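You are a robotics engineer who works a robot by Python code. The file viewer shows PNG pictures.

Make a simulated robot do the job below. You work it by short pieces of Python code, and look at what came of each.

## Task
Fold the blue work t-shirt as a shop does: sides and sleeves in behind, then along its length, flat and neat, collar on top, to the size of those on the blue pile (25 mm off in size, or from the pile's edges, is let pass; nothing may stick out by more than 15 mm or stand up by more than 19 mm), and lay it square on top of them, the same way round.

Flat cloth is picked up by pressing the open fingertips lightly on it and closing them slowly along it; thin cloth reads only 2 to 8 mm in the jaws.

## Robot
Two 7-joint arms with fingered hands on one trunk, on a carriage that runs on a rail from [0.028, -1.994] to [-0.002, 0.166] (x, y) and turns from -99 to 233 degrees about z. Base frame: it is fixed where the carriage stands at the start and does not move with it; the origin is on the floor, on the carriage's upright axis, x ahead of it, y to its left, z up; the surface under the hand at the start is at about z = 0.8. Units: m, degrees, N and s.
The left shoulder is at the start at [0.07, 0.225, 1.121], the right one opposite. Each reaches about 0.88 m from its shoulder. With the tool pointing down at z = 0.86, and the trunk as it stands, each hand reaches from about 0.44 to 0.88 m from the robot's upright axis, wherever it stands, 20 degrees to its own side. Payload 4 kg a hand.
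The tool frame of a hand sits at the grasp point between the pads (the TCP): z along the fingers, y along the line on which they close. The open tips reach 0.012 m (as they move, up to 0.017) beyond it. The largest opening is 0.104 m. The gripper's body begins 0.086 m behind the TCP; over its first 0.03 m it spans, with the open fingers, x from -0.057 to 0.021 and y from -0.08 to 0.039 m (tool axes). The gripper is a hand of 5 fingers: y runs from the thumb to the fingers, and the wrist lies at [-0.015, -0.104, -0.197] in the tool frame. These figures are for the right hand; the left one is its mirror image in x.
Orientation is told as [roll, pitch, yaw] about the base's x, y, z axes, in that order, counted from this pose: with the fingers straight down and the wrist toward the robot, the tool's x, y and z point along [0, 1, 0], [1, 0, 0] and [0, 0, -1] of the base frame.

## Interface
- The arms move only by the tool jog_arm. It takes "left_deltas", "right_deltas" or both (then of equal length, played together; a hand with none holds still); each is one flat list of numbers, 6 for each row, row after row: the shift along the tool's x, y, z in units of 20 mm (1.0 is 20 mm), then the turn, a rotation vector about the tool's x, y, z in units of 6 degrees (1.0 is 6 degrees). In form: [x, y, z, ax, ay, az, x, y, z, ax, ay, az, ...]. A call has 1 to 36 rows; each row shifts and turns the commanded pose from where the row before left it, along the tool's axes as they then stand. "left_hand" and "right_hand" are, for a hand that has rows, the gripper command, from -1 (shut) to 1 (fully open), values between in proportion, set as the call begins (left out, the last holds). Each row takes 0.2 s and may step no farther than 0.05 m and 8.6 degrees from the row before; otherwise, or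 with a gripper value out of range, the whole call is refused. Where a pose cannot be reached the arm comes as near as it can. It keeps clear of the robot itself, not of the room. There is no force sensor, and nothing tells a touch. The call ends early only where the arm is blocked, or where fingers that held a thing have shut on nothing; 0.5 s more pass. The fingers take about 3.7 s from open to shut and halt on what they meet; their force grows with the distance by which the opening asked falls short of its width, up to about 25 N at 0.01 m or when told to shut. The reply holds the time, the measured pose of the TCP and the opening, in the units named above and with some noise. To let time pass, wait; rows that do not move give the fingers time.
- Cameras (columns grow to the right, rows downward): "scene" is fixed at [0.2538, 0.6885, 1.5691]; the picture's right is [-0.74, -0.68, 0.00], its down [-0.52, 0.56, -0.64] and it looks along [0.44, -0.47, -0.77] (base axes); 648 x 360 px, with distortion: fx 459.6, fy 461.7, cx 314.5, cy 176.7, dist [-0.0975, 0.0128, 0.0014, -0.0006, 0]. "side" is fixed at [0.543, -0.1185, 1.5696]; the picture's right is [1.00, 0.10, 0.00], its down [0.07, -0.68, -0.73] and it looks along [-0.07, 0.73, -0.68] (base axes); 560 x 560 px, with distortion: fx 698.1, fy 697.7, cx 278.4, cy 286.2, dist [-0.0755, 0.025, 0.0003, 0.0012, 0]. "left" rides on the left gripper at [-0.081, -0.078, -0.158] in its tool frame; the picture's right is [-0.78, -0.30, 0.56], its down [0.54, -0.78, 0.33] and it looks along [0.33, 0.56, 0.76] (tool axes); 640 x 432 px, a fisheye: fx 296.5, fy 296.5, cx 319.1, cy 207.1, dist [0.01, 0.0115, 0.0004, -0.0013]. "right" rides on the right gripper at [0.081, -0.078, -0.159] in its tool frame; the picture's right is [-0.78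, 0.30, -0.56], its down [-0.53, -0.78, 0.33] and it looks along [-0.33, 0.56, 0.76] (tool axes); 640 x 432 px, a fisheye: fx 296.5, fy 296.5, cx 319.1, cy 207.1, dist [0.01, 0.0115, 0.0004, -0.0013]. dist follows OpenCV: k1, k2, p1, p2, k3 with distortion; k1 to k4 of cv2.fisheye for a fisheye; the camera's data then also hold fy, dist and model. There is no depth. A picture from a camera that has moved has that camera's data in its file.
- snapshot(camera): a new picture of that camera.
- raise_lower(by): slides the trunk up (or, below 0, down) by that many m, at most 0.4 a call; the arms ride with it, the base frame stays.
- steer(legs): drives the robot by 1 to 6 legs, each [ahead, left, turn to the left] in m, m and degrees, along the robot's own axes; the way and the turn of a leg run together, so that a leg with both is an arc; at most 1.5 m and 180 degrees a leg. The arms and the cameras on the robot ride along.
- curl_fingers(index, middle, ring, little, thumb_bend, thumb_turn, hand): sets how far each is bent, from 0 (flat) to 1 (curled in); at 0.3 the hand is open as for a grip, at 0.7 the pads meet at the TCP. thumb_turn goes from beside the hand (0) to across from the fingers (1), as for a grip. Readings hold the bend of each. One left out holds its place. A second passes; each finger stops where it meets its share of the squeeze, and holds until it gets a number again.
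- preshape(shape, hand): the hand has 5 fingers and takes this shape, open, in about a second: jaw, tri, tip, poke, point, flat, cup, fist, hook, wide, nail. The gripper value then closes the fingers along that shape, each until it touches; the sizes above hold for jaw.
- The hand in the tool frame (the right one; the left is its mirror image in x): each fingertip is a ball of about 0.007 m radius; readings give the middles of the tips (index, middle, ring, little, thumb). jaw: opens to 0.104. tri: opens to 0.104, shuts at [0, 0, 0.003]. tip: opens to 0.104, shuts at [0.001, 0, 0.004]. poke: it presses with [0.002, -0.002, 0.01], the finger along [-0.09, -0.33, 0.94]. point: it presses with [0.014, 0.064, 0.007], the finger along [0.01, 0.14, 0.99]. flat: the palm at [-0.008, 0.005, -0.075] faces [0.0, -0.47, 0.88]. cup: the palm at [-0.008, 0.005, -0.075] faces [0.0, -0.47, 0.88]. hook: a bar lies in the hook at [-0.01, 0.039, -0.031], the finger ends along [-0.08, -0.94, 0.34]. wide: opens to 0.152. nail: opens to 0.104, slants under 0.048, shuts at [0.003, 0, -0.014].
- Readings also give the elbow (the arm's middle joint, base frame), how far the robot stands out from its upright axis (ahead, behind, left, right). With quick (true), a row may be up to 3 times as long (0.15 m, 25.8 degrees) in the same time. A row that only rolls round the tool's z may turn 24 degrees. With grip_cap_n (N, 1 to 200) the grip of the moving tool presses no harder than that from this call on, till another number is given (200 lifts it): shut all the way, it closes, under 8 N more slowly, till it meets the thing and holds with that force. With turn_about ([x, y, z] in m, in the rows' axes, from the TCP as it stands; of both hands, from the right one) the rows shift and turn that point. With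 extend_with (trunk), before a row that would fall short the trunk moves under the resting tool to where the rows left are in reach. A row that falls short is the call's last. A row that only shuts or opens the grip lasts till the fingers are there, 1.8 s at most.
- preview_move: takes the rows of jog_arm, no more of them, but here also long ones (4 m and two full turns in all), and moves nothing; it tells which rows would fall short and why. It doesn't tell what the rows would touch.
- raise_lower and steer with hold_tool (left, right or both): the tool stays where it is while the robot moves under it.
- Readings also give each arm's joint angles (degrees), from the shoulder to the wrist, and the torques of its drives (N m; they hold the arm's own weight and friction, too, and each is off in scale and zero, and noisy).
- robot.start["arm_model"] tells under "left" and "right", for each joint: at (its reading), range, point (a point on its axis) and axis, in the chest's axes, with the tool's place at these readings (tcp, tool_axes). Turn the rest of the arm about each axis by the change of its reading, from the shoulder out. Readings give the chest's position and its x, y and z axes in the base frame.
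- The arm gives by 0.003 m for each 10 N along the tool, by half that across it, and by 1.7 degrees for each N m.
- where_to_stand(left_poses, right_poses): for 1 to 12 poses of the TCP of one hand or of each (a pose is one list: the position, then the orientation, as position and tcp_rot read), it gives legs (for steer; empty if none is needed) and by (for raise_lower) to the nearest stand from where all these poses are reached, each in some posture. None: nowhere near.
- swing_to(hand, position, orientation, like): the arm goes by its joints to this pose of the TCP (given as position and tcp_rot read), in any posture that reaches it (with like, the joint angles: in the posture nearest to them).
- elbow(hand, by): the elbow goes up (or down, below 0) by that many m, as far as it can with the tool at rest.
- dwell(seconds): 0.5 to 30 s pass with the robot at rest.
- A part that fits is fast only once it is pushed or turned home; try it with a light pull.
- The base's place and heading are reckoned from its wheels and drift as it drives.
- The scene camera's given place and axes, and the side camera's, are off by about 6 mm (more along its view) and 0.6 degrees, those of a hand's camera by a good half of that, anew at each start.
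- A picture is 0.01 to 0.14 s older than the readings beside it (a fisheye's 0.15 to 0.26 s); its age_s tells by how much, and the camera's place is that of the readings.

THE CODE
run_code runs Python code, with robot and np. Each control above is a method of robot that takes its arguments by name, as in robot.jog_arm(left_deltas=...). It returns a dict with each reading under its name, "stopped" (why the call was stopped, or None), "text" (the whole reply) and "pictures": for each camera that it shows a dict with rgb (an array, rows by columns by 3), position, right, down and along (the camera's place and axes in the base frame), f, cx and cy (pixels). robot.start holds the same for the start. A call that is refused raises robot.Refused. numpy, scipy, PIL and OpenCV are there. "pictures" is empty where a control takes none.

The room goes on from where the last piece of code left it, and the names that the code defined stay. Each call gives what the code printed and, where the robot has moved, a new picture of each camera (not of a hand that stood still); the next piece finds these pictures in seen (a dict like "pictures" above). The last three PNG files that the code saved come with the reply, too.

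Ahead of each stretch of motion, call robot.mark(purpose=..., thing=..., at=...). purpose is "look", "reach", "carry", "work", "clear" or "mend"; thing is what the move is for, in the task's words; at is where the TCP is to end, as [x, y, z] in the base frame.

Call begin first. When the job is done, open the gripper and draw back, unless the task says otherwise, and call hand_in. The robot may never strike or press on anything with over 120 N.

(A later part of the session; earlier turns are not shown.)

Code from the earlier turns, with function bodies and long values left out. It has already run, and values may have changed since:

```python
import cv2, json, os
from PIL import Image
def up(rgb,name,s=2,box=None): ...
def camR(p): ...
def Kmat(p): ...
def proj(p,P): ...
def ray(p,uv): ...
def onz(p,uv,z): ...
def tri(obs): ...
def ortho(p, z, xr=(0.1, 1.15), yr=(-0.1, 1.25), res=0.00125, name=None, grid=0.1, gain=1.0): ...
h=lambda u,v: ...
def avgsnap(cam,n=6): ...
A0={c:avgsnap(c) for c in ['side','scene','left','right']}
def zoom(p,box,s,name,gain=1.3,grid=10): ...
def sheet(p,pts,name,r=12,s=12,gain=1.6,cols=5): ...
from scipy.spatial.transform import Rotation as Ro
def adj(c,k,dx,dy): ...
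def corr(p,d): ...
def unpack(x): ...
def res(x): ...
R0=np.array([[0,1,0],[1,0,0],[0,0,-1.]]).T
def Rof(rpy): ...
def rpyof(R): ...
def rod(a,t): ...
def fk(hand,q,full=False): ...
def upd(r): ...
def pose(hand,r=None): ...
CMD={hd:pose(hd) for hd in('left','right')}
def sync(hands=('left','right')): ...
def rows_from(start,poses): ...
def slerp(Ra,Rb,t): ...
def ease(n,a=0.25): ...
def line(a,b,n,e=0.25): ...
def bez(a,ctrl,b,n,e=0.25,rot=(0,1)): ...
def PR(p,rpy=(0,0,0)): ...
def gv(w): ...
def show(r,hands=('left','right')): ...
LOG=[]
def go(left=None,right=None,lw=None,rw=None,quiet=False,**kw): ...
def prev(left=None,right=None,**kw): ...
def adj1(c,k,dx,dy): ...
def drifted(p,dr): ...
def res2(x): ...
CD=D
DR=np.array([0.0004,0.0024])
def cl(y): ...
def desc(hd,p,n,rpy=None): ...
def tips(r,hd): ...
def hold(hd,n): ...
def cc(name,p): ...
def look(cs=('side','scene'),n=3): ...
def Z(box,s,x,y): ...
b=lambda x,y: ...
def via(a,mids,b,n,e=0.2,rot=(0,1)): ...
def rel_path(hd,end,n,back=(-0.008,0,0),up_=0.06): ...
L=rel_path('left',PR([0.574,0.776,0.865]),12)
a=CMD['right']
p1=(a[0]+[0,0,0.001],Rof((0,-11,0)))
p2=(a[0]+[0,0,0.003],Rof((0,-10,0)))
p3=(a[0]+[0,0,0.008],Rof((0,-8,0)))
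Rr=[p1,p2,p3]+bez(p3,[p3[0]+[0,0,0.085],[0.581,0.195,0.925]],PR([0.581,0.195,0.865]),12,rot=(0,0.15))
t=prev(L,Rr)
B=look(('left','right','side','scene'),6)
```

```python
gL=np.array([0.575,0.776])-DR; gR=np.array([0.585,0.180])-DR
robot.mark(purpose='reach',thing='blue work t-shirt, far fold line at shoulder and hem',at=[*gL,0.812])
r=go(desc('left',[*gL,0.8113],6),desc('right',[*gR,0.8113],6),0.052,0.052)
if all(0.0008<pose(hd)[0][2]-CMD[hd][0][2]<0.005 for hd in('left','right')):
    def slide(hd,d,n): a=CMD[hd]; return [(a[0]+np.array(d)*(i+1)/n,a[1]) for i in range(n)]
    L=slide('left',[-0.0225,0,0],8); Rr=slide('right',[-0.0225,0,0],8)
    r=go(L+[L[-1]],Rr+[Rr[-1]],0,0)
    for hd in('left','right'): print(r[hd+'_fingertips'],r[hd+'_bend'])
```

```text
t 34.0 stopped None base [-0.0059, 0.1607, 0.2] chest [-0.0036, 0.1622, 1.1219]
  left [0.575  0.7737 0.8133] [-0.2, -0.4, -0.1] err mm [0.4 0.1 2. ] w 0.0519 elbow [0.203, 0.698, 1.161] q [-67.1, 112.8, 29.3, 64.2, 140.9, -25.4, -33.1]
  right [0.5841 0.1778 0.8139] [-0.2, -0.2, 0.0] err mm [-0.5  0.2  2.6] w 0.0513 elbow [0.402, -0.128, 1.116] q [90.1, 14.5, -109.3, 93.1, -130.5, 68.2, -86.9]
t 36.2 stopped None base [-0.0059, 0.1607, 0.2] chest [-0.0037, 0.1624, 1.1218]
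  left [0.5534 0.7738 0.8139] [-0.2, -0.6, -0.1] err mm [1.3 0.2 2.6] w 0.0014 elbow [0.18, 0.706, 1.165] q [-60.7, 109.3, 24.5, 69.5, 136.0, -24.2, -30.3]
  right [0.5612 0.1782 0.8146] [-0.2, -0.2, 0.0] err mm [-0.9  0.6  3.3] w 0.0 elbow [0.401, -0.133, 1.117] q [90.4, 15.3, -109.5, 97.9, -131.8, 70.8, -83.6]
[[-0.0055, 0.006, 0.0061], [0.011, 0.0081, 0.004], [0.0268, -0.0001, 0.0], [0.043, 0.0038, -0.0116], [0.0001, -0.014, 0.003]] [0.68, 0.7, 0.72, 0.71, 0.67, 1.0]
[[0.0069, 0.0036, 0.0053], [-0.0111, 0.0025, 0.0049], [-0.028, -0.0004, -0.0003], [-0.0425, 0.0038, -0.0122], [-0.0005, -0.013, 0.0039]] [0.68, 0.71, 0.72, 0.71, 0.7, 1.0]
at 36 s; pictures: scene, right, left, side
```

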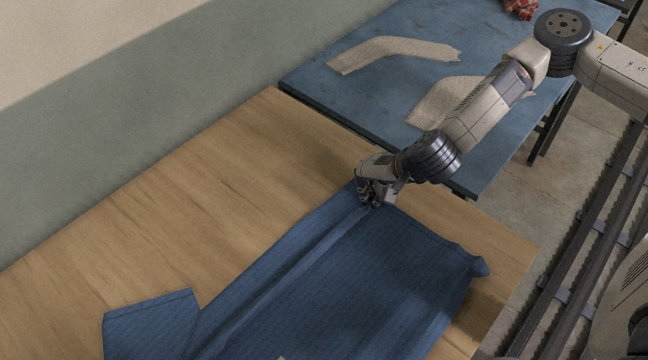

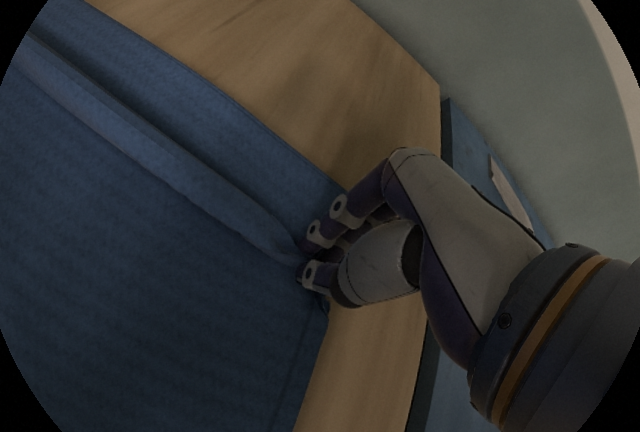

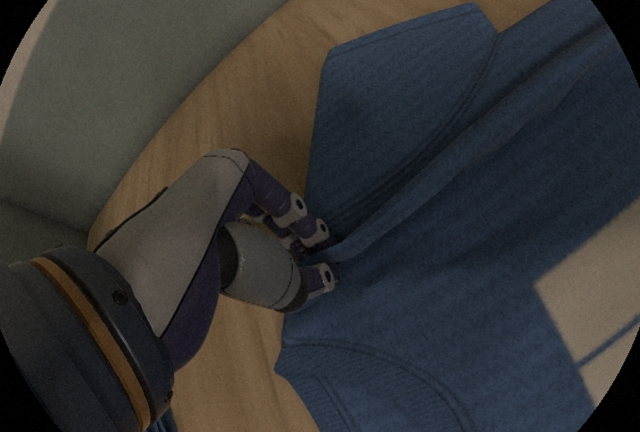

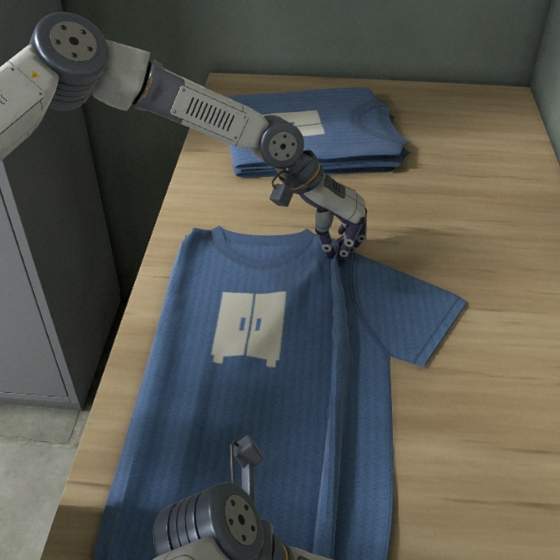

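```python
robot.mark(purpose='work',thing='blue work t-shirt: fold far side and sleeve in behind',at=[0.32,0.775,1.04])
def arc(hd,cx,th1,R1,n,pitch,Rmid):
    a=CMD[hd]; Rr0=a[0][0]-cx; out=[]
    for t in ease(n,0.2):
        th=np.radians(th1)*t; Rr_=np.interp(t,[0,0.35,0.7,1],[Rr0,Rmid,Rmid,R1])
        out.append((np.array([cx+Rr_*np.cos(th),a[0][1],0.8113+Rr_*np.sin(th)]),slerp(a[1],Rof((0,pitch,0)),t)))
    return out
L=arc('left',0.302,87,0.231,17,15,0.232); Rr=arc('right',0.312,87,0.231,17,15,0.232)
t=prev(L,Rr); print(t)
if t.startswith('every'):
    r=go(L,Rr)
    B=look(('left','right','side','scene'))
    zoom(B['side'],(60,100,360,560),2.5,'a.png',1.5,20);zoom(B['left'],(200,0,640,432),2.4,'b.png',2.0,20)
```

```text
every row is in reach
t 41.0 stopped None base [-0.0059, 0.1607, 0.2] chest [-0.0026, 0.163, 1.1213]
  left [0.3142 0.7741 1.0411] [-0.2, 14.9, 0.0] err mm [ 0.1  0.5 -0.9] w 0.0 elbow [-0.027, 0.662, 1.3] q [31.8, 128.6, -45.1, 96.9, 130.4, -60.3, -23.5]
  right [0.3237 0.1783 1.0424] [-0.1, 15.1, -0.2] err mm [-0.4  0.7  0.4] w 0.0 elbow [0.367, -0.143, 1.262] q [114.7, 17.2, -82.1, 126.0, -82.7, 95.7, -70.5]
at 42 s; pictures: scene, right, left, side, a.png, b.png
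```

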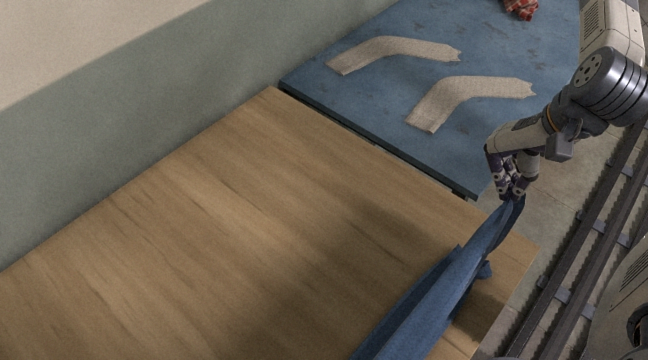

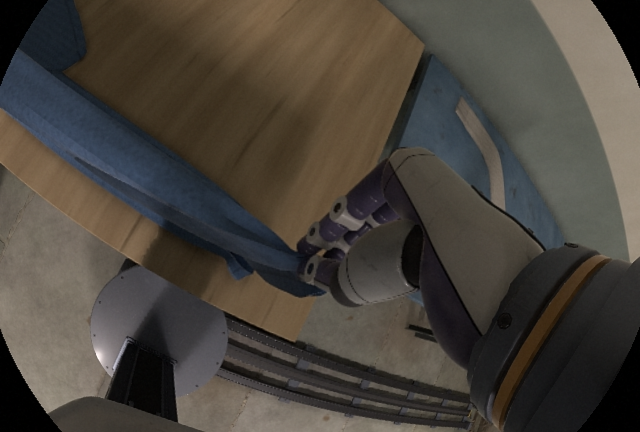

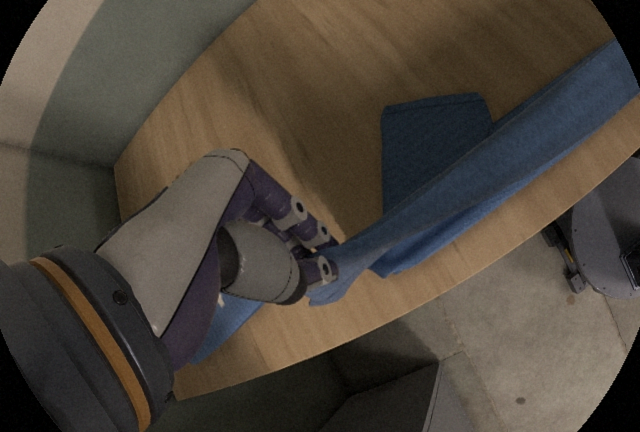

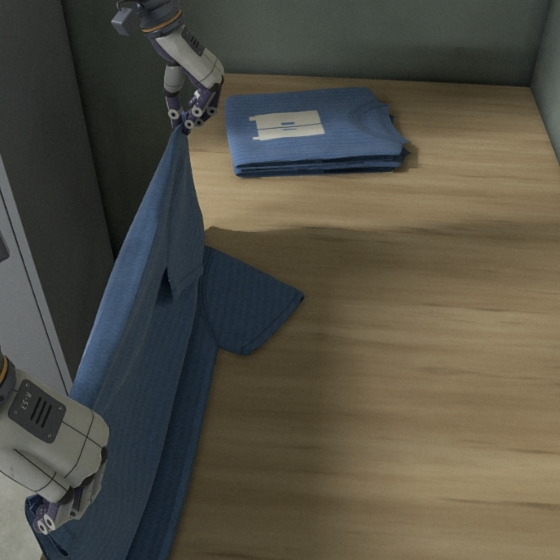

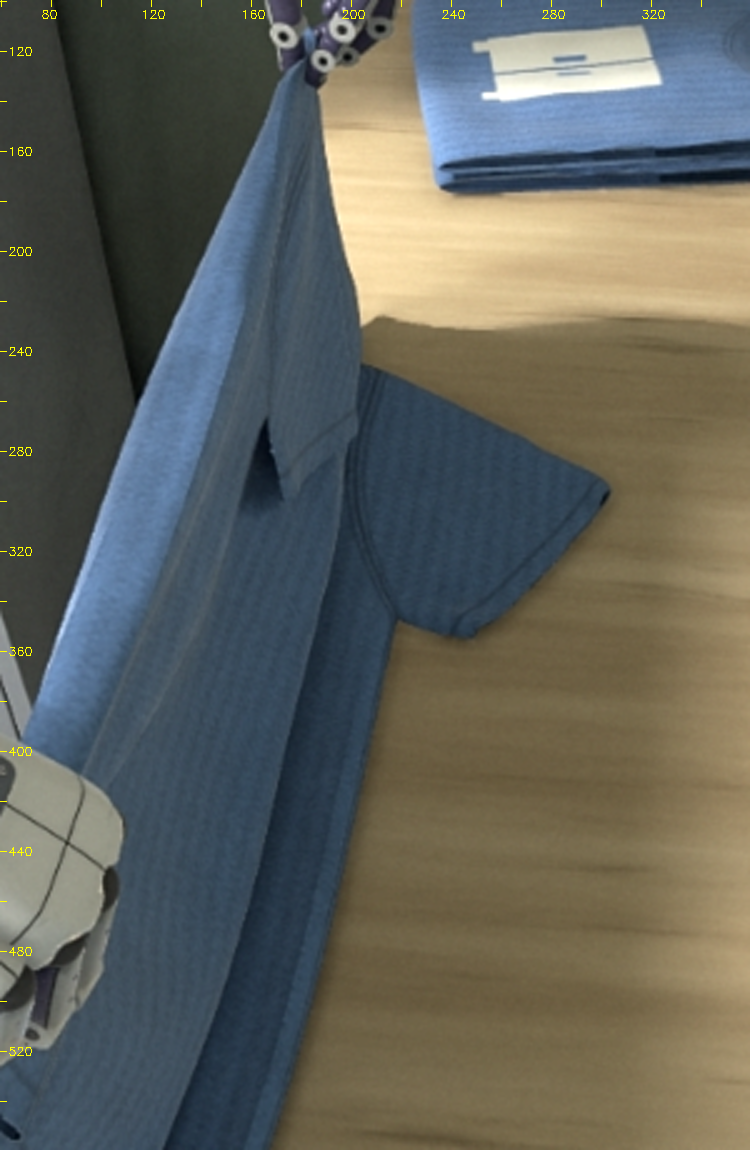

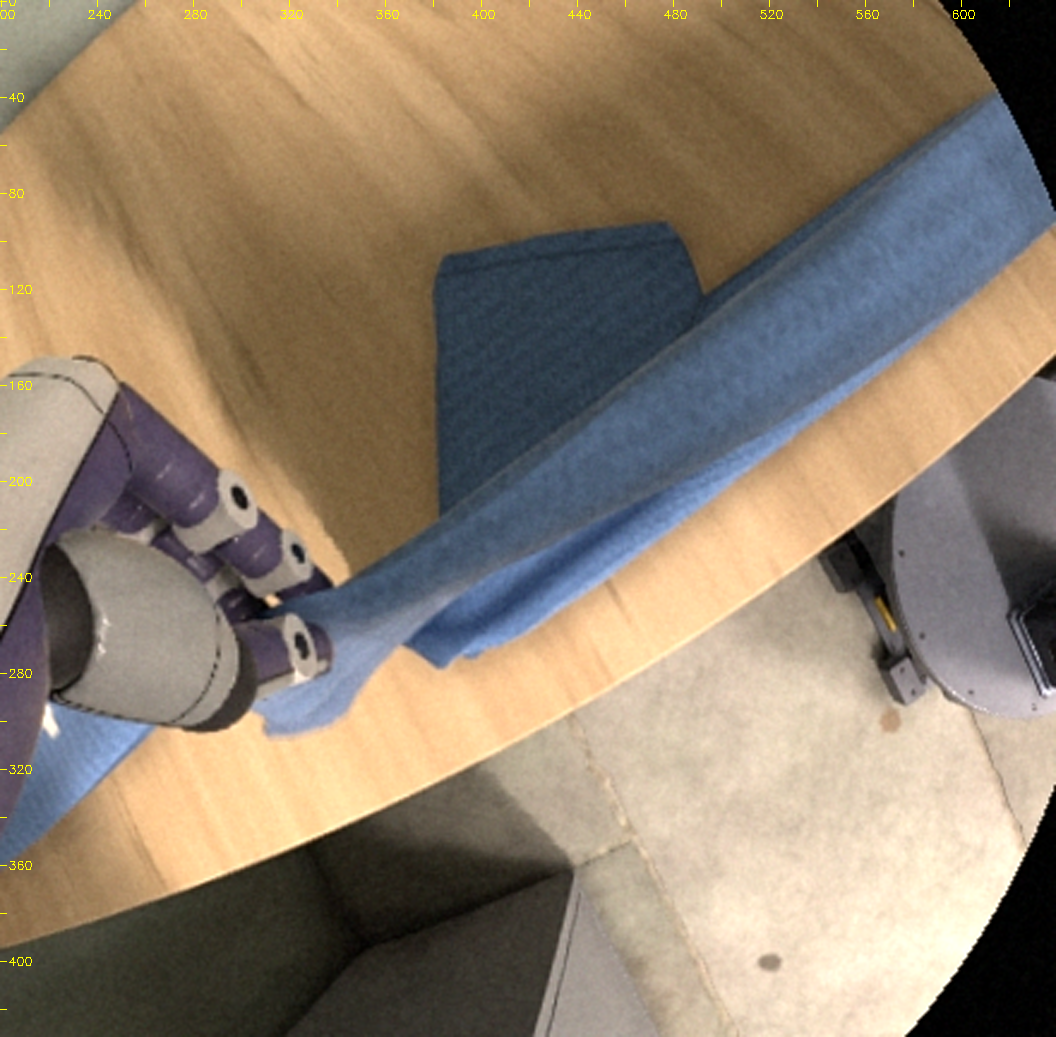

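```python
def ony(p,uv,y):
    r=ray(p,uv)[0]; return p['position']+r*(y-p['position'][1])/r[1]
B['side']=cc('side',avgsnap('side',8))
for y in(0.66,0.675,0.69): print('tip',ony(B['side'],(202,272),y))
print('low',ony(B['side'],(173,299),0.545),'armpit',ony(B['side'],(166,266),0.565))
print('near sleeve tip',tri([(B['side'],(303,296)),(B['left'],(384,106))]),'low',tri([(B['side'],(247,354)),(B['left'],(477,92))]),'ap',tri([(B['side'],(218,347)),(B['left'],(492,122))]))
zoom(B['side'],(140,220,320,380),7,'a.png',2.0,10)
```

```text
tip [0.35274554 0.66       0.85489311]
tip [0.34899676 0.675      0.84113097]
tip [0.34524799 0.69       0.82736882]
low [0.33776294 0.545      0.90703574] armpit [0.32803382 0.565      0.94821124]
near sleeve tip (array([0.50849174, 0.67783829, 0.80446199]), [0.0018, 0.0018]) low (array([0.43895166, 0.54981306, 0.80363463]), [0.0036, 0.0036]) ap (array([0.39231144, 0.56122468, 0.79922985]), [0.0015, 0.0015])
at 42 s; pictures: a.png
```

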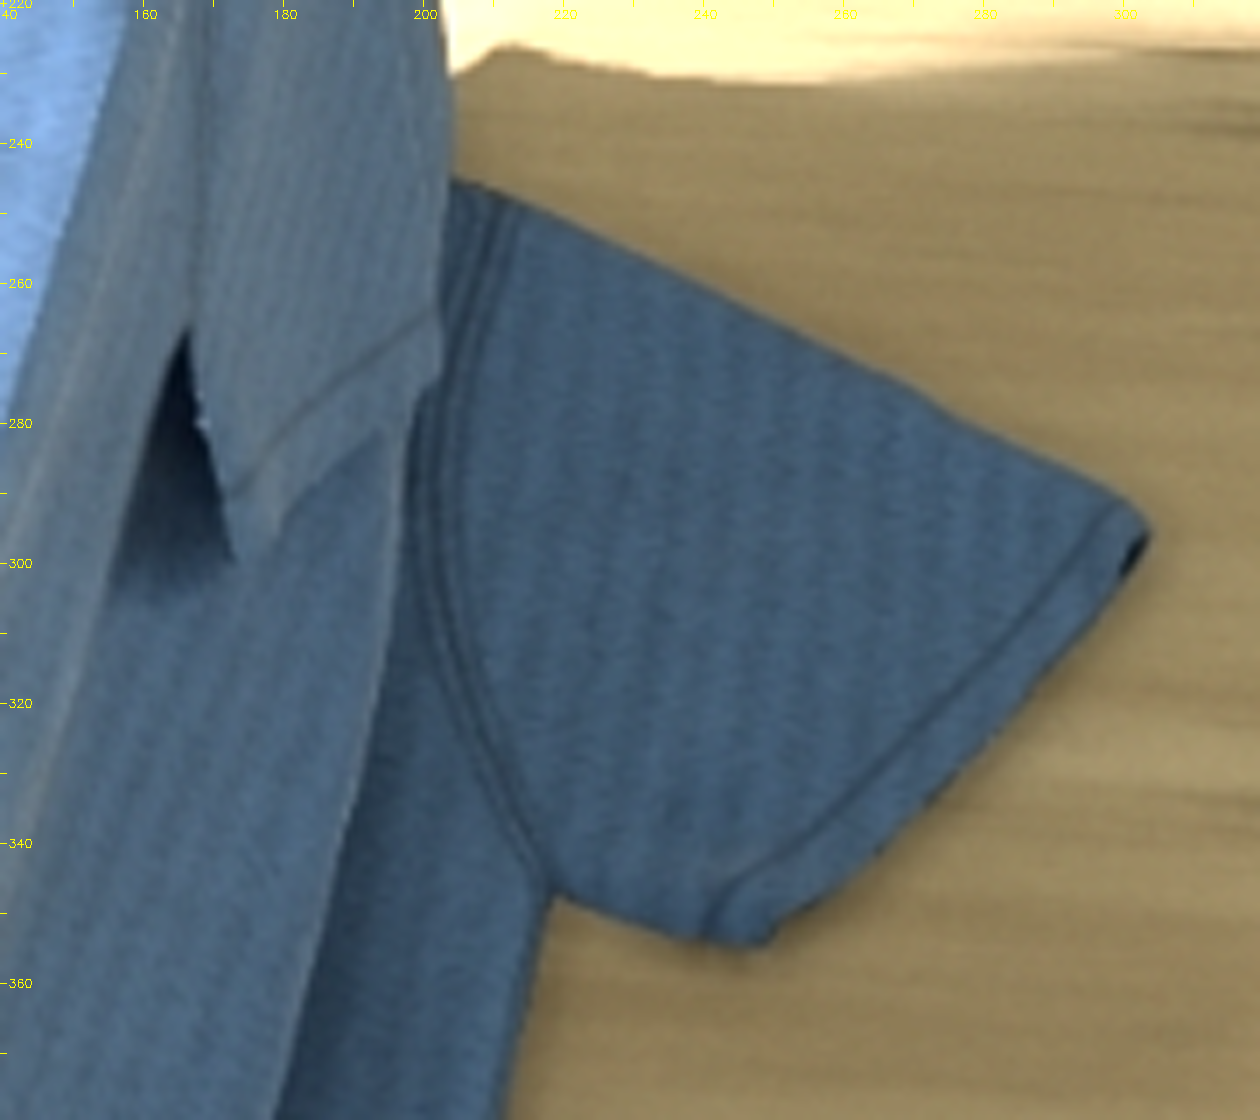

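```python
robot.mark(purpose='work',thing='blue work t-shirt: trail the far sleeve in behind',at=[0.43,0.775,0.994])
yl,yr_=CMD['left'][0][1],CMD['right'][0][1]
L=bez(CMD['left'],[[0.308,yl,0.99],[0.32,yl,0.998]],PR([0.428,yl,0.994],(0,20,0)),10)
Rr=[(p+[0.010,yr_-yl,0],R) for p,R in L]
t=prev(L,Rr); print(t)
if t.startswith('every'):
    r=go(L,Rr)
    B=look(('left','side'),5)
    zoom(B['side'],(150,120,370,420),3.6,'a.png',1.9,20)
```

```text
every row is in reach
t 44.4 stopped None base [-0.0059, 0.1607, 0.2] chest [-0.0028, 0.163, 1.1203]
  left [0.4286 0.7744 0.9926] [0.1, 19.8, 0.0] err mm [ 0.6  0.8 -1.4] w 0.0 elbow [0.095, 0.695, 1.265] q [-3.6, 116.2, -13.0, 81.1, 123.5, -62.4, -15.6]
  right [0.4376 0.179  0.9942] [-0.2, 19.6, -0.1] err mm [-0.4  1.4  0.2] w 0.0 elbow [0.382, -0.155, 1.2109] q [106.2, 19.3, -90.6, 108.6, -91.3, 89.6, -90.6]
at 46 s; pictures: scene, right, left, side, a.png
```

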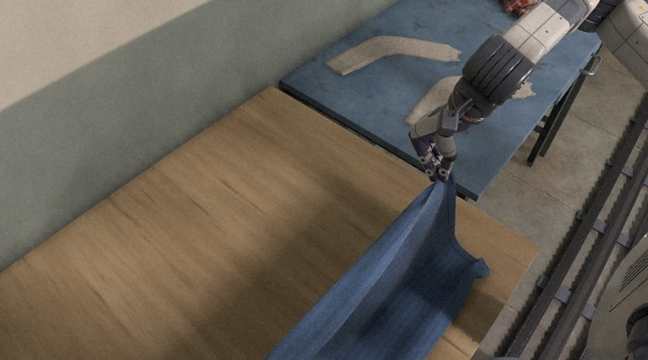

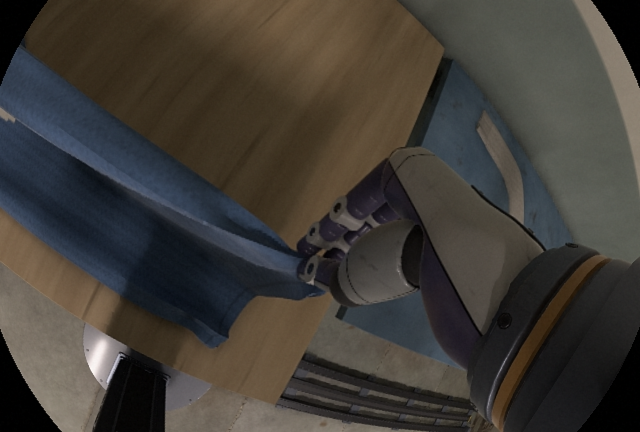

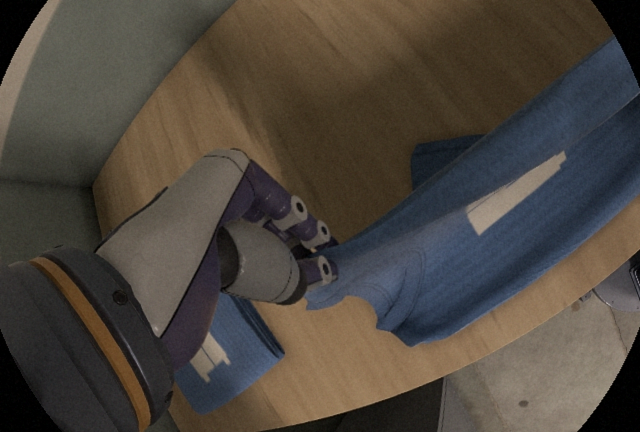

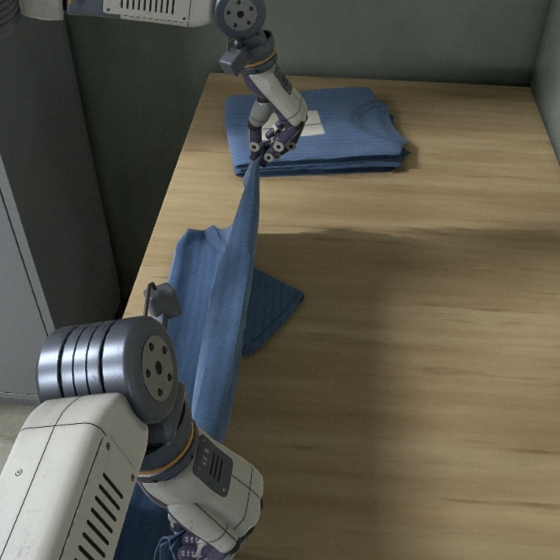

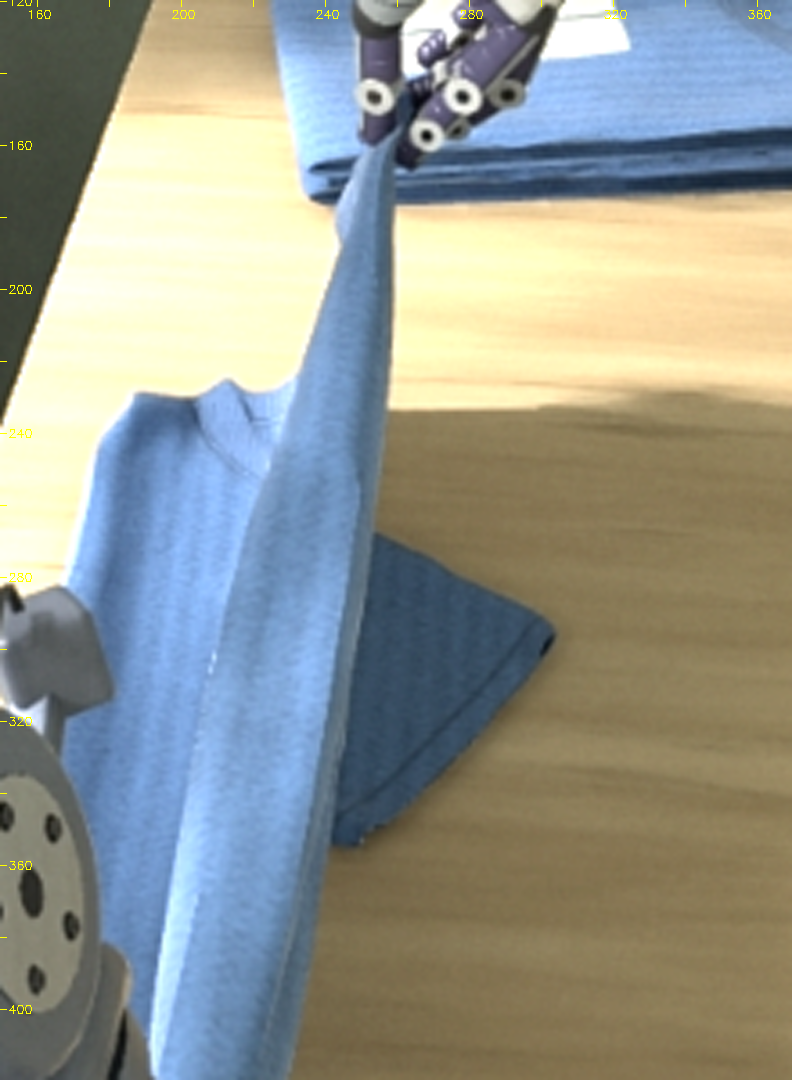

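```python
robot.mark(purpose='work',thing='blue work t-shirt: lay the far side and sleeve in behind',at=[0.558,0.775,0.826])
L=via(CMD['left'],[[0.462,yl,0.908],[0.506,yl,0.886]],PR([0.558,yl,0.826],(0,20,0)),15)
Rr=[(p+[0.010,yr_-yl,0],R) for p,R in L]
t=prev(L,Rr); print(t)
if t.startswith('every'):
    r=go(L,Rr)
    B=look(('left','right','side','scene'))
    ortho(B['side'],0.81,xr=(0.2,0.7),yr=(0.1,0.95),res=0.0007,name='a.png',gain=1.4,grid=0.05)
    ortho(B['scene'],0.81,xr=(0.2,0.7),yr=(0.1,0.95),res=0.0007,name='b.png',gain=1.7,grid=0.05)
```

```text
every row is in reach
t 48.9 stopped None base [-0.0059, 0.1607, 0.2] chest [-0.0025, 0.1627, 1.1207]
  left [0.558  0.7737 0.8254] [0.1, 19.8, -0.1] err mm [ 0.   0.1 -0.6] w 0.0 elbow [0.283, 0.641, 1.194] q [-66.3, 131.6, 6.1, 50.5, 164.4, -44.9, -36.8]
  right [0.5682 0.1778 0.8263] [-0.2, 19.9, -0.1] err mm [0.2 0.2 0.3] w 0.0 elbow [0.403, -0.121, 1.111] q [89.1, 13.3, -101.4, 81.7, -105.9, 72.8, -107.3]
at 53 s; pictures: scene, right, left, side, a.png, b.png
```

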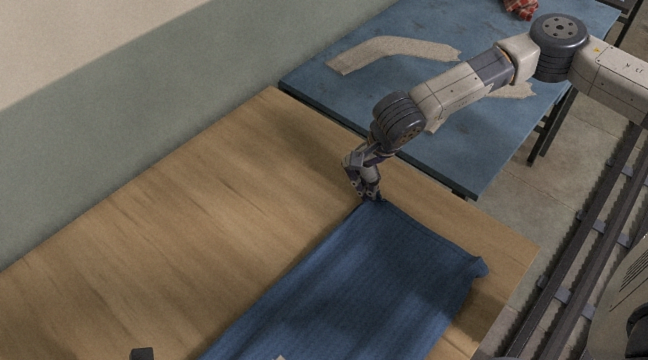

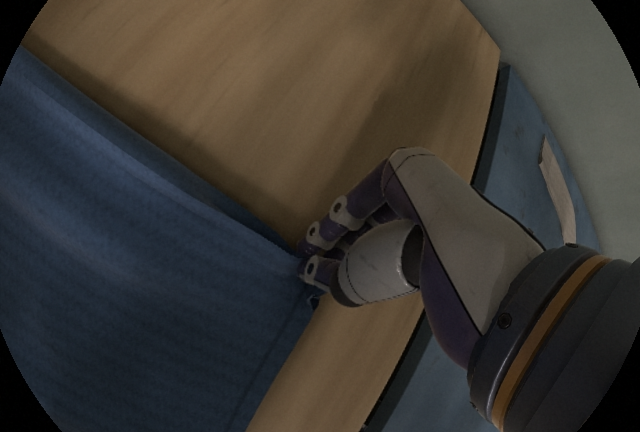

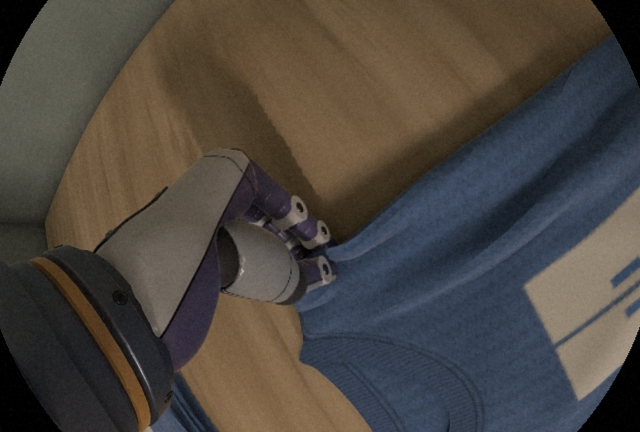

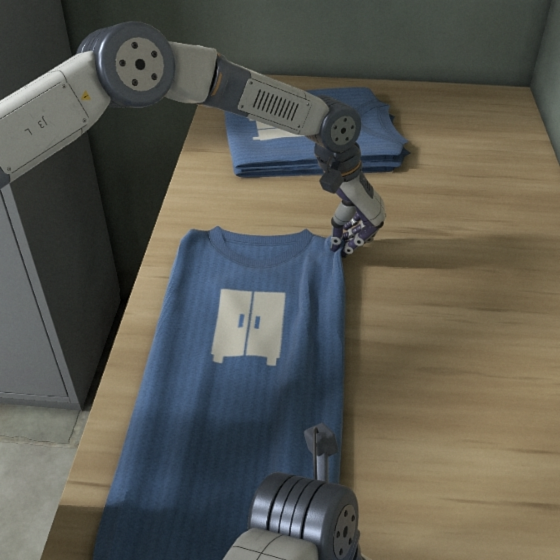

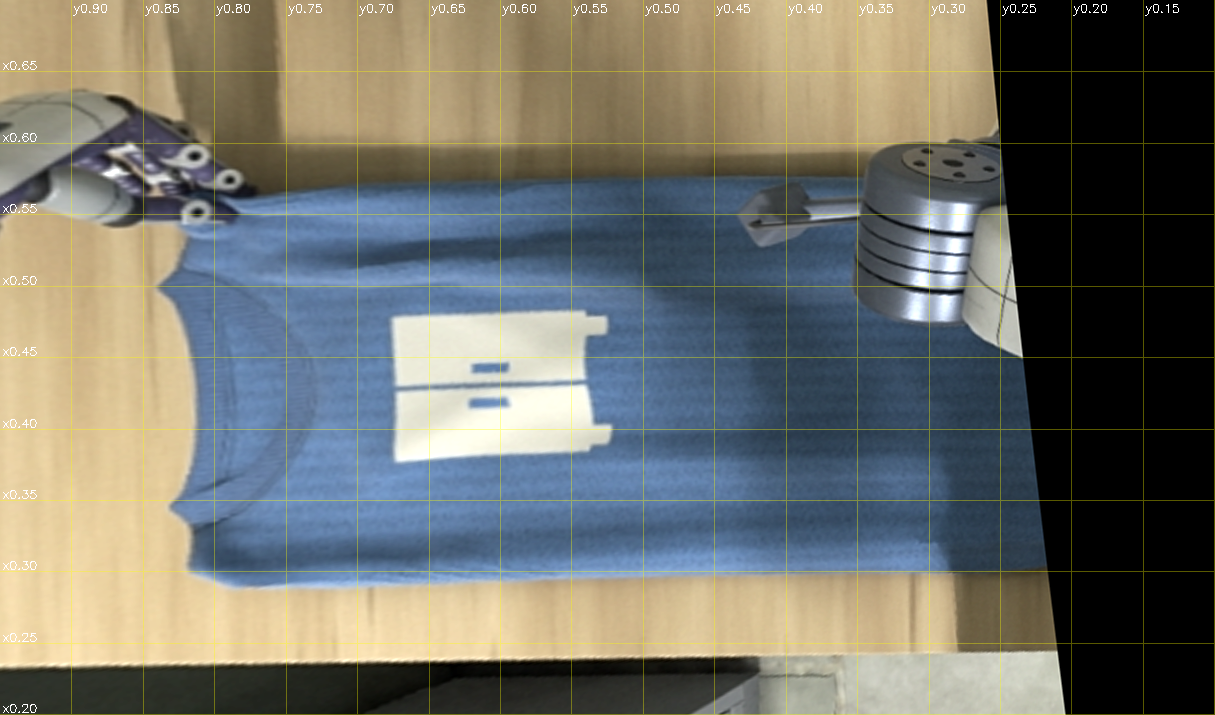

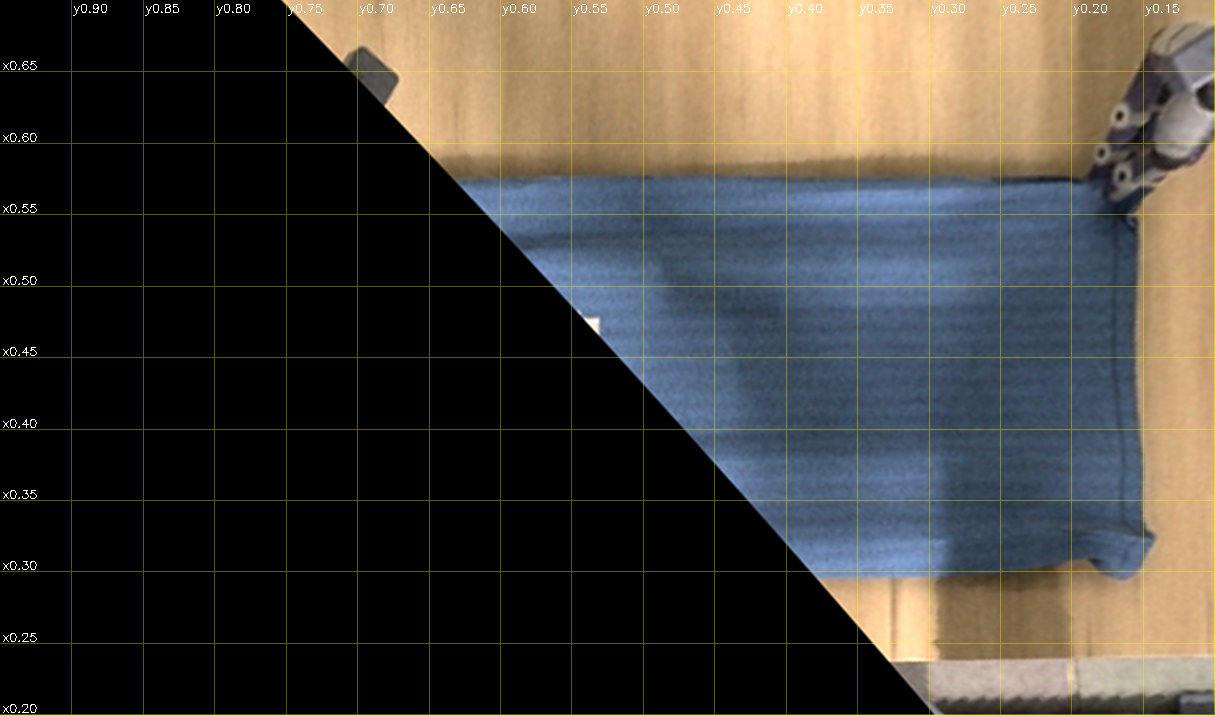

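```python
for i,r in enumerate(LOG): print(i,r['time'],r['left_position'],list(r['pictures'].keys()))
PV={i:cc('left',LOG[i]['pictures']['left']) for i in (3,6,11) if 'left' in LOG[i]['pictures']}
```

```text
0 4.7 [0.4738, 0.7839, 0.8492] []
1 6.2 [0.4706, 0.7737, 0.8134] []
2 9.7 [0.4703, 0.7737, 0.8143] []
3 13.1 [0.6126, 0.7746, 1.0507] []
4 18.0 [0.372, 0.7748, 0.8302] []
5 21.1 [0.6088, 0.7746, 1.0517] []
6 24.2 [0.5045, 0.7753, 1.0056] []
7 28.8 [0.3028, 0.7749, 0.8273] []
8 32.5 [0.575, 0.7763, 0.8643] []
9 34.0 [0.575, 0.7737, 0.8133] []
10 36.2 [0.5534, 0.7738, 0.8139] []
11 41.0 [0.3142, 0.7741, 1.0411] []
12 44.4 [0.4286, 0.7744, 0.9926] []
13 48.9 [0.558, 0.7737, 0.8254] []
at 53 s; pictures: none, as the robot has not moved
```

```python
fs=sorted(os.listdir('pics')); print(len(fs),[f for f in fs if 'left' in f])
f=[f for f in fs if 'left' in f][-1]; im=Image.open('pics/'+f); print(im.size,im.info)
```

```text
512 ['000_left.json', '000_left.png', '001_left.json', '001_left.png', '014_left.json', '014_left.png', '015_left.json', '015_left.png', '016_left.json', '016_left.png', '017_left.json', '017_left.png', '018_left.json', '018_left.png', '019_left.json', '019_left.png', '030_left.json', '030_left.png', '032_left.json', '032_left.png', '043_left.json', '043_left.png', '047_left.json', '047_left.png', '048_left.json', '048_left.png', '049_left.json', '049_left.png', '050_left.json', '050_left.png', '051_left.json', '051_left.png', '061_left.json', '061_left.png', '063_left.json', '063_left.png', '064_left.json', '064_left.png', '065_left.json', '065_left.png', '072_left.json', '072_left.png', '075_left.json', '075_left.png', '076_left.json', '076_left.png', '077_left.json', '077_left.png', '078_left.json', '078_left.png', '090_left.json', '090_left.png',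 '091_left.json', '091_left.png', '092_left.json', '092_left.png', '093_left.json', '093_left.png', '105_left.json', '105_left.png', '106_left.json', '106_left.png', '107_left.json', '107_left.png', '117_left.json', '117_left.png', '120_left.json', '120_left.png', '121_left.json', '121_left.png', '122_left.json', '122_left.png', '129_left.json', '129_left.png', '132_left.json', '132_left.png', '133_left.json', '133_left.png', '134_left.json', '134_left.png', '144_left.json', '144_left.png', '146_left.json', '146_left.png', '149_left.json', '149_left.png', '150_left.json', '150_left.png', '151_left.json', '151_left.png', '161_left.json', '161_left.png', '162_left.json', '162_left.png', '163_left.json', '163_left.png', '164_left.json', '164_left.png', '165_left.json', '165_left.png', '166_left.json', '166_left.png', '167_left.json', '167_left.png', '188_left.json', '188_left.png', '191_left.json', '191_left.png', '192_left.json', '192_left.png', '193_left.json', '193_left.png', '203_left.json', '203_left.png', '214_left.json', '214_left.png', '215_left.json', '215_left.png', '216_left.json', '216_left.png', '217_left.json', '217_left.png', '218_left.json', '218_left.png', '224_left.json', '224_left.png', '227_left.json', '227_left.png', '228_left.json', '228_left.png', '229_left.json', '229_left.png', '239_left.json', '239_left.png']
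(640, 432) {}
at 53 s; pictures: none, as the robot has not moved
```

```python
print(open('pics/227_left.json').read())
def loadpic(ids,cam='left'):
    j=json.load(open(f'pics/{ids[0]:03d}_{cam}.json')); p=dict(A0[cam])
    for k in('position','right','down','along'): p[k]=np.array(j[k])
    p['rgb']=(np.mean([np.array(Image.open(f'pics/{i:03d}_{cam}.png').convert('RGB')).astype(float) for i in ids],0)+0.5).astype(np.uint8)
    return cc(cam,p)
V1=loadpic([76,77,78]);V2=loadpic([120,121,122]);V3=loadpic([214,215,216,217,218])
for v in(V1,V2,V3): print(v['position'])
zoom(V1,(170,310,330,432),6,'a.png',2.2,10);zoom(V2,(150,310,300,432),6,'b.png',2.2,10);zoom(V3,(160,280,300,425),6,'c.png',2.2,10)
```

```text
{"position": [0.5375, 0.6929, 1.0013], "right": [-0.4686, -0.7733, -0.427], "down": [-0.8418, 0.5375, -0.0496], "along": [0.268, 0.3362, -0.9029], "f": 296.5, "cx": 319.1, "cy": 207.1, "fy": 296.5, "dist": [0.01, 0.0115, 0.0004, -0.0013], "model": "fisheye", "age_s": 0.224}
[0.53369159 0.69759767 1.20959441]
[0.36634666 0.69899852 1.11647461]
[0.408221   0.69699773 1.16876948]
at 53 s; pictures: a.png, b.png, c.png
```

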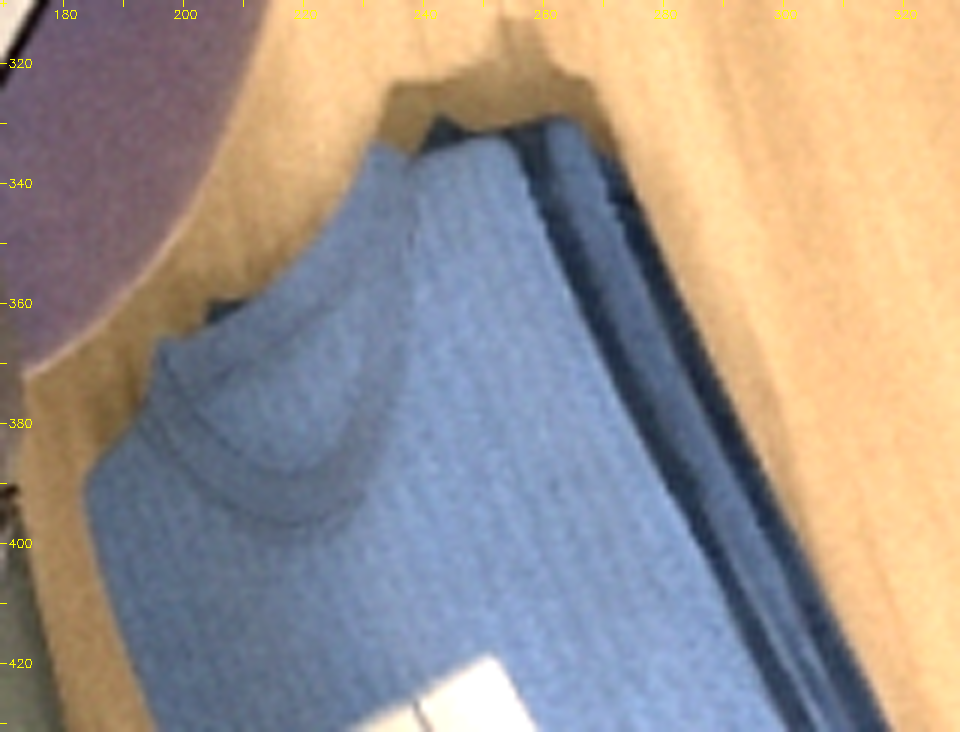

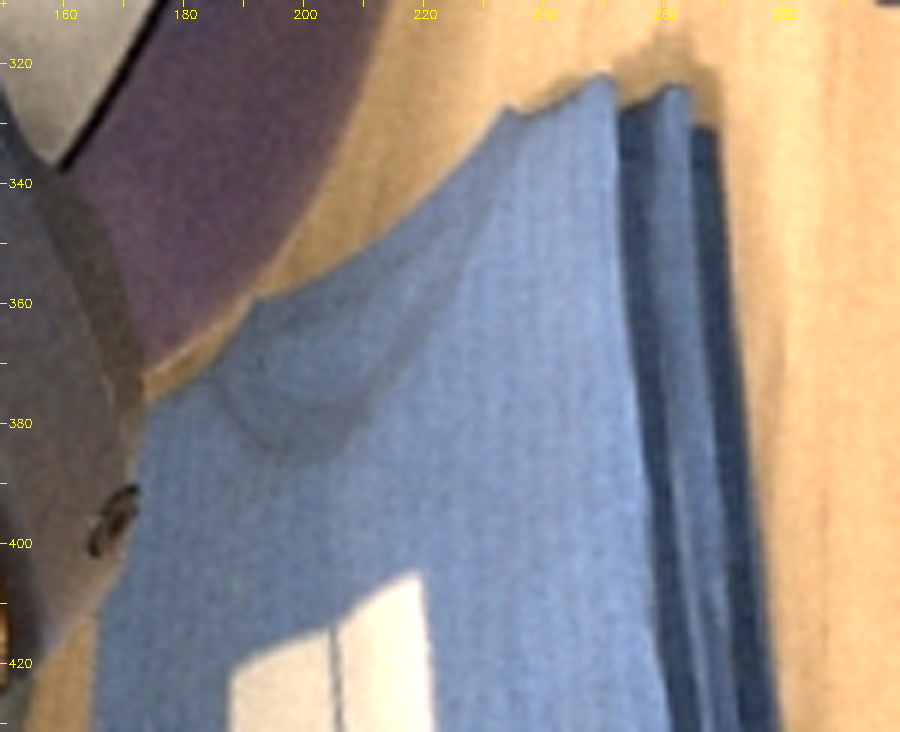

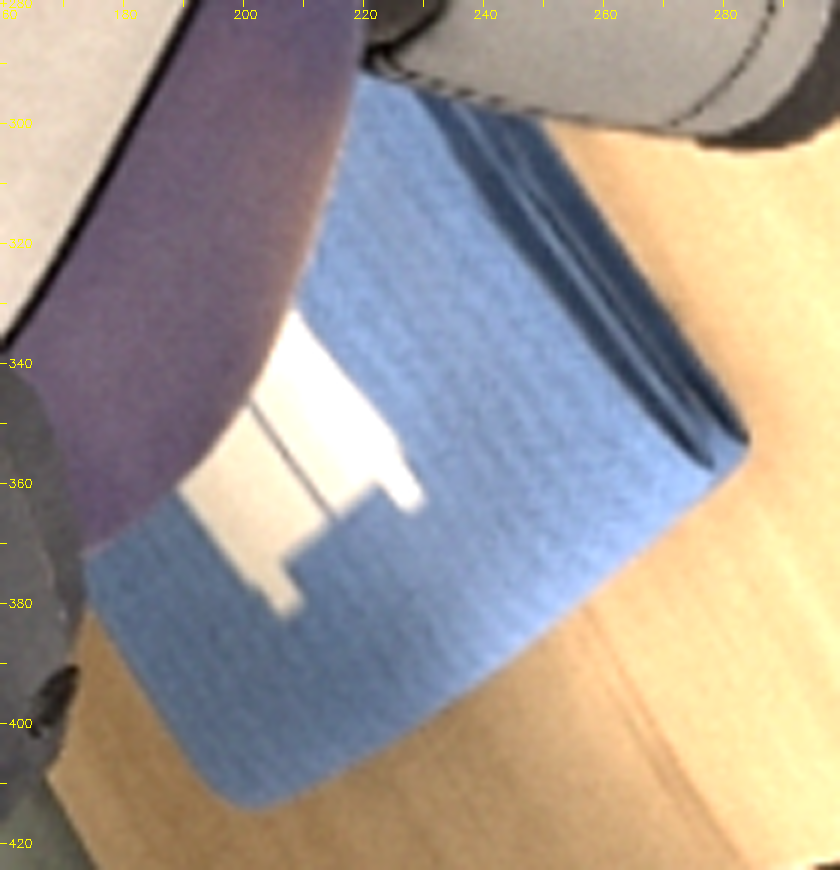

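```python
sd=cc('side',A0['side']); l0=corr(A0['left'],CD['left'])
s_=lambda x,y:Z((200,65),6,x,y); a=lambda x,y:Z((170,310),6,x,y); b=lambda x,y:Z((150,310),6,x,y); c=lambda x,y:Z((160,280),6,x,y); d=lambda x,y:Z((140,300),8,x,y)
PP={}
for nm,ob in [('ctip n',[(sd,s_(1254,458)),(V1,a(376,141)),(V2,b(507,105))]),
 ('ctip f',[(sd,s_(1137,238)),(V1,a(160,338)),(V2,b(254,296))]),
 ('ctip n low',[(sd,s_(1266,527)),(V1,a(442,115))]),
 ('ctip f low',[(sd,s_(1168,309)),(V1,a(211,301))]),
 ('print tn',[(sd,s_(751,413)),(V1,a(493,655)),(V2,b(419,570))]),
 ('print tf',[(sd,s_(702,270)),(V2,b(230,671))]),
 ('foot n',[(sd,s_(318,448)),(V3,c(427,500)),(l0,d(459,586))]),
 ('foot f',[(sd,s_(293,312)),(V3,c(284,620)),(l0,d(333,688))]),
 ('neck',[(sd,s_(897,318)),(V1,a(298,544)),(V2,b(297,464))]),
 ('shoulder n',[(sd,s_(1200,535)),(V1,a(510,141)),(V2,b(610,76))]),
 ('shoulder n low',[(sd,s_(1198,607)),(V1,a(577,122)),(V2,b(685,87))]),
 ('hem n low',[(sd,s_(1158,636)),(V2,b(716,130))]),
 ('N0 top',[(sd,s_(215,612)),(V3,c(712,468)),(l0,d(667,582))]),
 ('N0 low',[(sd,s_(216,660)),(V3,c(750,442)),(l0,d(719,573))]),
 ('shoulder f',[(sd,s_(1005,136)),(V1,a(85,485))]),
 ('F0',[(sd,s_(160,198)),(V3,c(232,806))])]:
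    X,e=tri(ob); PP[nm]=X; print(nm,X.round(4),e)
```

```text
ctip n [0.6843 1.1312 0.8221] [0.0012, 0.0016, 0.0006]
ctip f [0.6472 1.2705 0.8255] [0.0018, 0.0017, 0.0004]
ctip n low [0.6902 1.1188 0.8023] [0.0017, 0.0017]
ctip f low [0.6611 1.2668 0.8007] [0.001, 0.001]
print tn [0.5153 1.1177 0.8365] [0.0008, 0.0007, 0.0007]
print tf [0.4936 1.2142 0.8355] [0.0002, 0.0002]
foot n [0.3725 1.0894 0.8297] [0.0011, 0.0011, 0.0006]
foot f [0.3527 1.1744 0.8317] [0.0011, 0.0009, 0.0003]
neck [0.5624 1.1988 0.8327] [0.0029, 0.0019, 0.0017]
shoulder n [0.6622 1.0614 0.834 ] [0.0019, 0.0025, 0.0013]
shoulder n low [0.6646 1.0507 0.814 ] [0.001, 0.0014, 0.0009]
hem n low [0.6538 1.0484 0.8034] [0.0, 0.0]
N0 top [0.3535 0.9899 0.8286] [0.0005, 0.0001, 0.0005]
N0 low [0.354  0.9876 0.8122] [0.0004, 0.001, 0.0014]
shoulder f [0.5977 1.302  0.8481] [0.0006, 0.0006]
F0 [0.2891 1.2818 0.8159] [0.0003, 0.0003]
at 53 s; pictures: none, as the robot has not moved
```

```python
PC=np.array([0.4923,1.163]); PA=np.radians(12.8); U=np.array([np.cos(PA),np.sin(PA),0]); V=np.array([-np.sin(PA),np.cos(PA),0])
def W(u,v,z): return np.r_[PC,0]+u*U+v*V+[0,0,z]
def uv_(P): d=np.array(P,float)[...,:2]-PC; return np.stack([d@U[:2],d@V[:2]],-1)
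def Rz(a): return Ro.from_euler('z',a,degrees=True).as_matrix()
def Ry(a): return Ro.from_euler('y',a,degrees=True).as_matrix()
def Rx(a): return Ro.from_euler('x',a,degrees=True).as_matrix()
def pair(mid,psi,pitch,half=0.102,dy=8,dr=6):
    out=[]
    for s in(1,-1):
        out.append((np.array(mid,float)+Rz(psi)@[0,s*half,0],Rz(psi)@Ry(pitch)@Rz(-s*dy)@Rx(-s*dr)@R0))
    return out
def emu(p,hd):
    c=np.array([-0.003,0.163,0]); return (Rz(-hd)@(p[0]-c)+c,Rz(-hd)@p[1])
endm=W(-0.13-0.147,-0.56,0.835); tdm=endm+0.39*U; tdm[2]=1.15
print(endm,tdm)
for hd in (20,26):
  for dy,dr in[(0,0),(5,4),(8,6)]:
    seq=[pair([0.437,0.479,0.92],90.8,0,dy=dy,dr=dr),pair([0.437,0.479,0.814],90.8,0,dy=dy,dr=dr),pair([0.45,0.48,1.165],90.8,0,dy=dy,dr=dr),pair([0.58,0.56,1.175],50,-30,dy=dy,dr=dr),pair(tdm,12.8,-50,dy=dy,dr=dr),pair((tdm+endm)/2+[0,0,0.04],12.8,-45,dy=dy,dr=dr),pair(endm,12.8,-40,dy=dy,dr=dr)]
    L=[emu(PR([0.45,0.66,0.93],(0,0,50)),hd)]+[emu(s[0],hd) for s in seq]; Rr=[PR([0.62,0.2,0.93],(0,0,60))]+[emu(s[1],hd) for s in seq]
    print(hd,dy,dr,prev(L,Rr))
```

```text
[0.34625079 0.55554743 0.835     ] [0.72655904 0.64195134 1.15      ]
20 0 0 left hand would fall short: row 2, 3, 4, 5 (row 2: joint 1, 2 at its end (1 is at the shoulder); short by 0.012 m and 2.0 degrees; another posture of the arm reaches the last pose; with extend_with the robot looks for a place from which the rows are in reach)
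right hand would fall short: row 1, 2, 3, 4, 5, 8 (row 1: joint 7 at its end (1 is at the shoulder); short by 0.012 m and 6.0 degrees; another posture of the arm reaches the last pose; with extend_with the robot looks for a place from which the rows are in reach)
20 5 4 left hand would fall short: row 3, 4, 6 (row 3: joint 1, 2 at its end (1 is at the shoulder); short by 0.103 m and 0.0 degrees; another posture of the arm reaches the last pose; with extend_with the robot looks for a place from which the rows are in reach)
right hand would fall short: row 1, 2, 3, 4, 5 (row 1: joint 7 at its end (1 is at the shoulder); short by 0.012 m and 6.0 degrees; another posture of the arm reaches the last pose; with extend_with the robot looks for a place from which the rows are in reach)
20 8 6 left hand would fall short: row 3, 4 (row 3: joint 1, 2 at its end (1 is at the shoulder); short by 0.084 m and 0.0 degrees; another posture of the arm reaches the last pose; with extend_with the robot looks for a place from which the rows are in reach)
right hand would fall short: row 1, 2, 3, 4, 5 (row 1: joint 7 at its end (1 is at the shoulder); short by 0.012 m and 6.0 degrees; another posture of the arm reaches the last pose; with extend_with the robot looks for a place from which the rows are in reach)
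26 0 0 left hand would fall short: row 2, 3, 4, 5, 6, 7 (row 2: joint 1, 2 at its end (1 is at the shoulder); short by 0.076 m and 14.0 degrees; another posture of the arm reaches the last pose; with extend_with the robot looks for a place from which the rows are in reach)
right hand would fall short: row 1, 2, 3, 4, 5 (row 1: joint 7 at its end (1 is at the shoulder); short by 0.012 m and 6.0 degrees; another posture of the arm reaches the last pose; with extend_with the robot looks for a place from which the rows are in reach)
26 5 4 left hand would fall short: row 2, 3, 4, 5, 6, 7 (row 2: joint 1, 2 at its end (1 is at the shoulder); short by 0.058 m and 10.0 degrees; another posture of the arm reaches the last pose; with extend_with the robot looks for a place from which the rows are in reach)
right hand would fall short: row 1, 2, 3, 4, 5 (row 1: joint 7 at its end (1 is at the shoulder); short by 0.012 m and 6.0 degrees; another posture of the arm reaches the last pose; with extend_with the robot looks for a place from which the rows are in reach)
26 8 6 left hand would fall short: row 2, 3, 4, 5, 6, 7 (row 2: joint 1, 2 at its end (1 is at the shoulder); short by 0.044 m and 7.0 degrees; another posture of the arm reaches the last pose; with extend_with the robot looks for a place from which the rows are in reach)
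right hand would fall short: row 1, 2, 3, 4, 5 (row 1: joint 7 at its end (1 is at the shoulder); short by 0.012 m and 6.0 degrees; another posture of the arm reaches the last pose; with extend_with the robot looks for a place from which the rows are in reach)
at 53 s; pictures: scene, side
```

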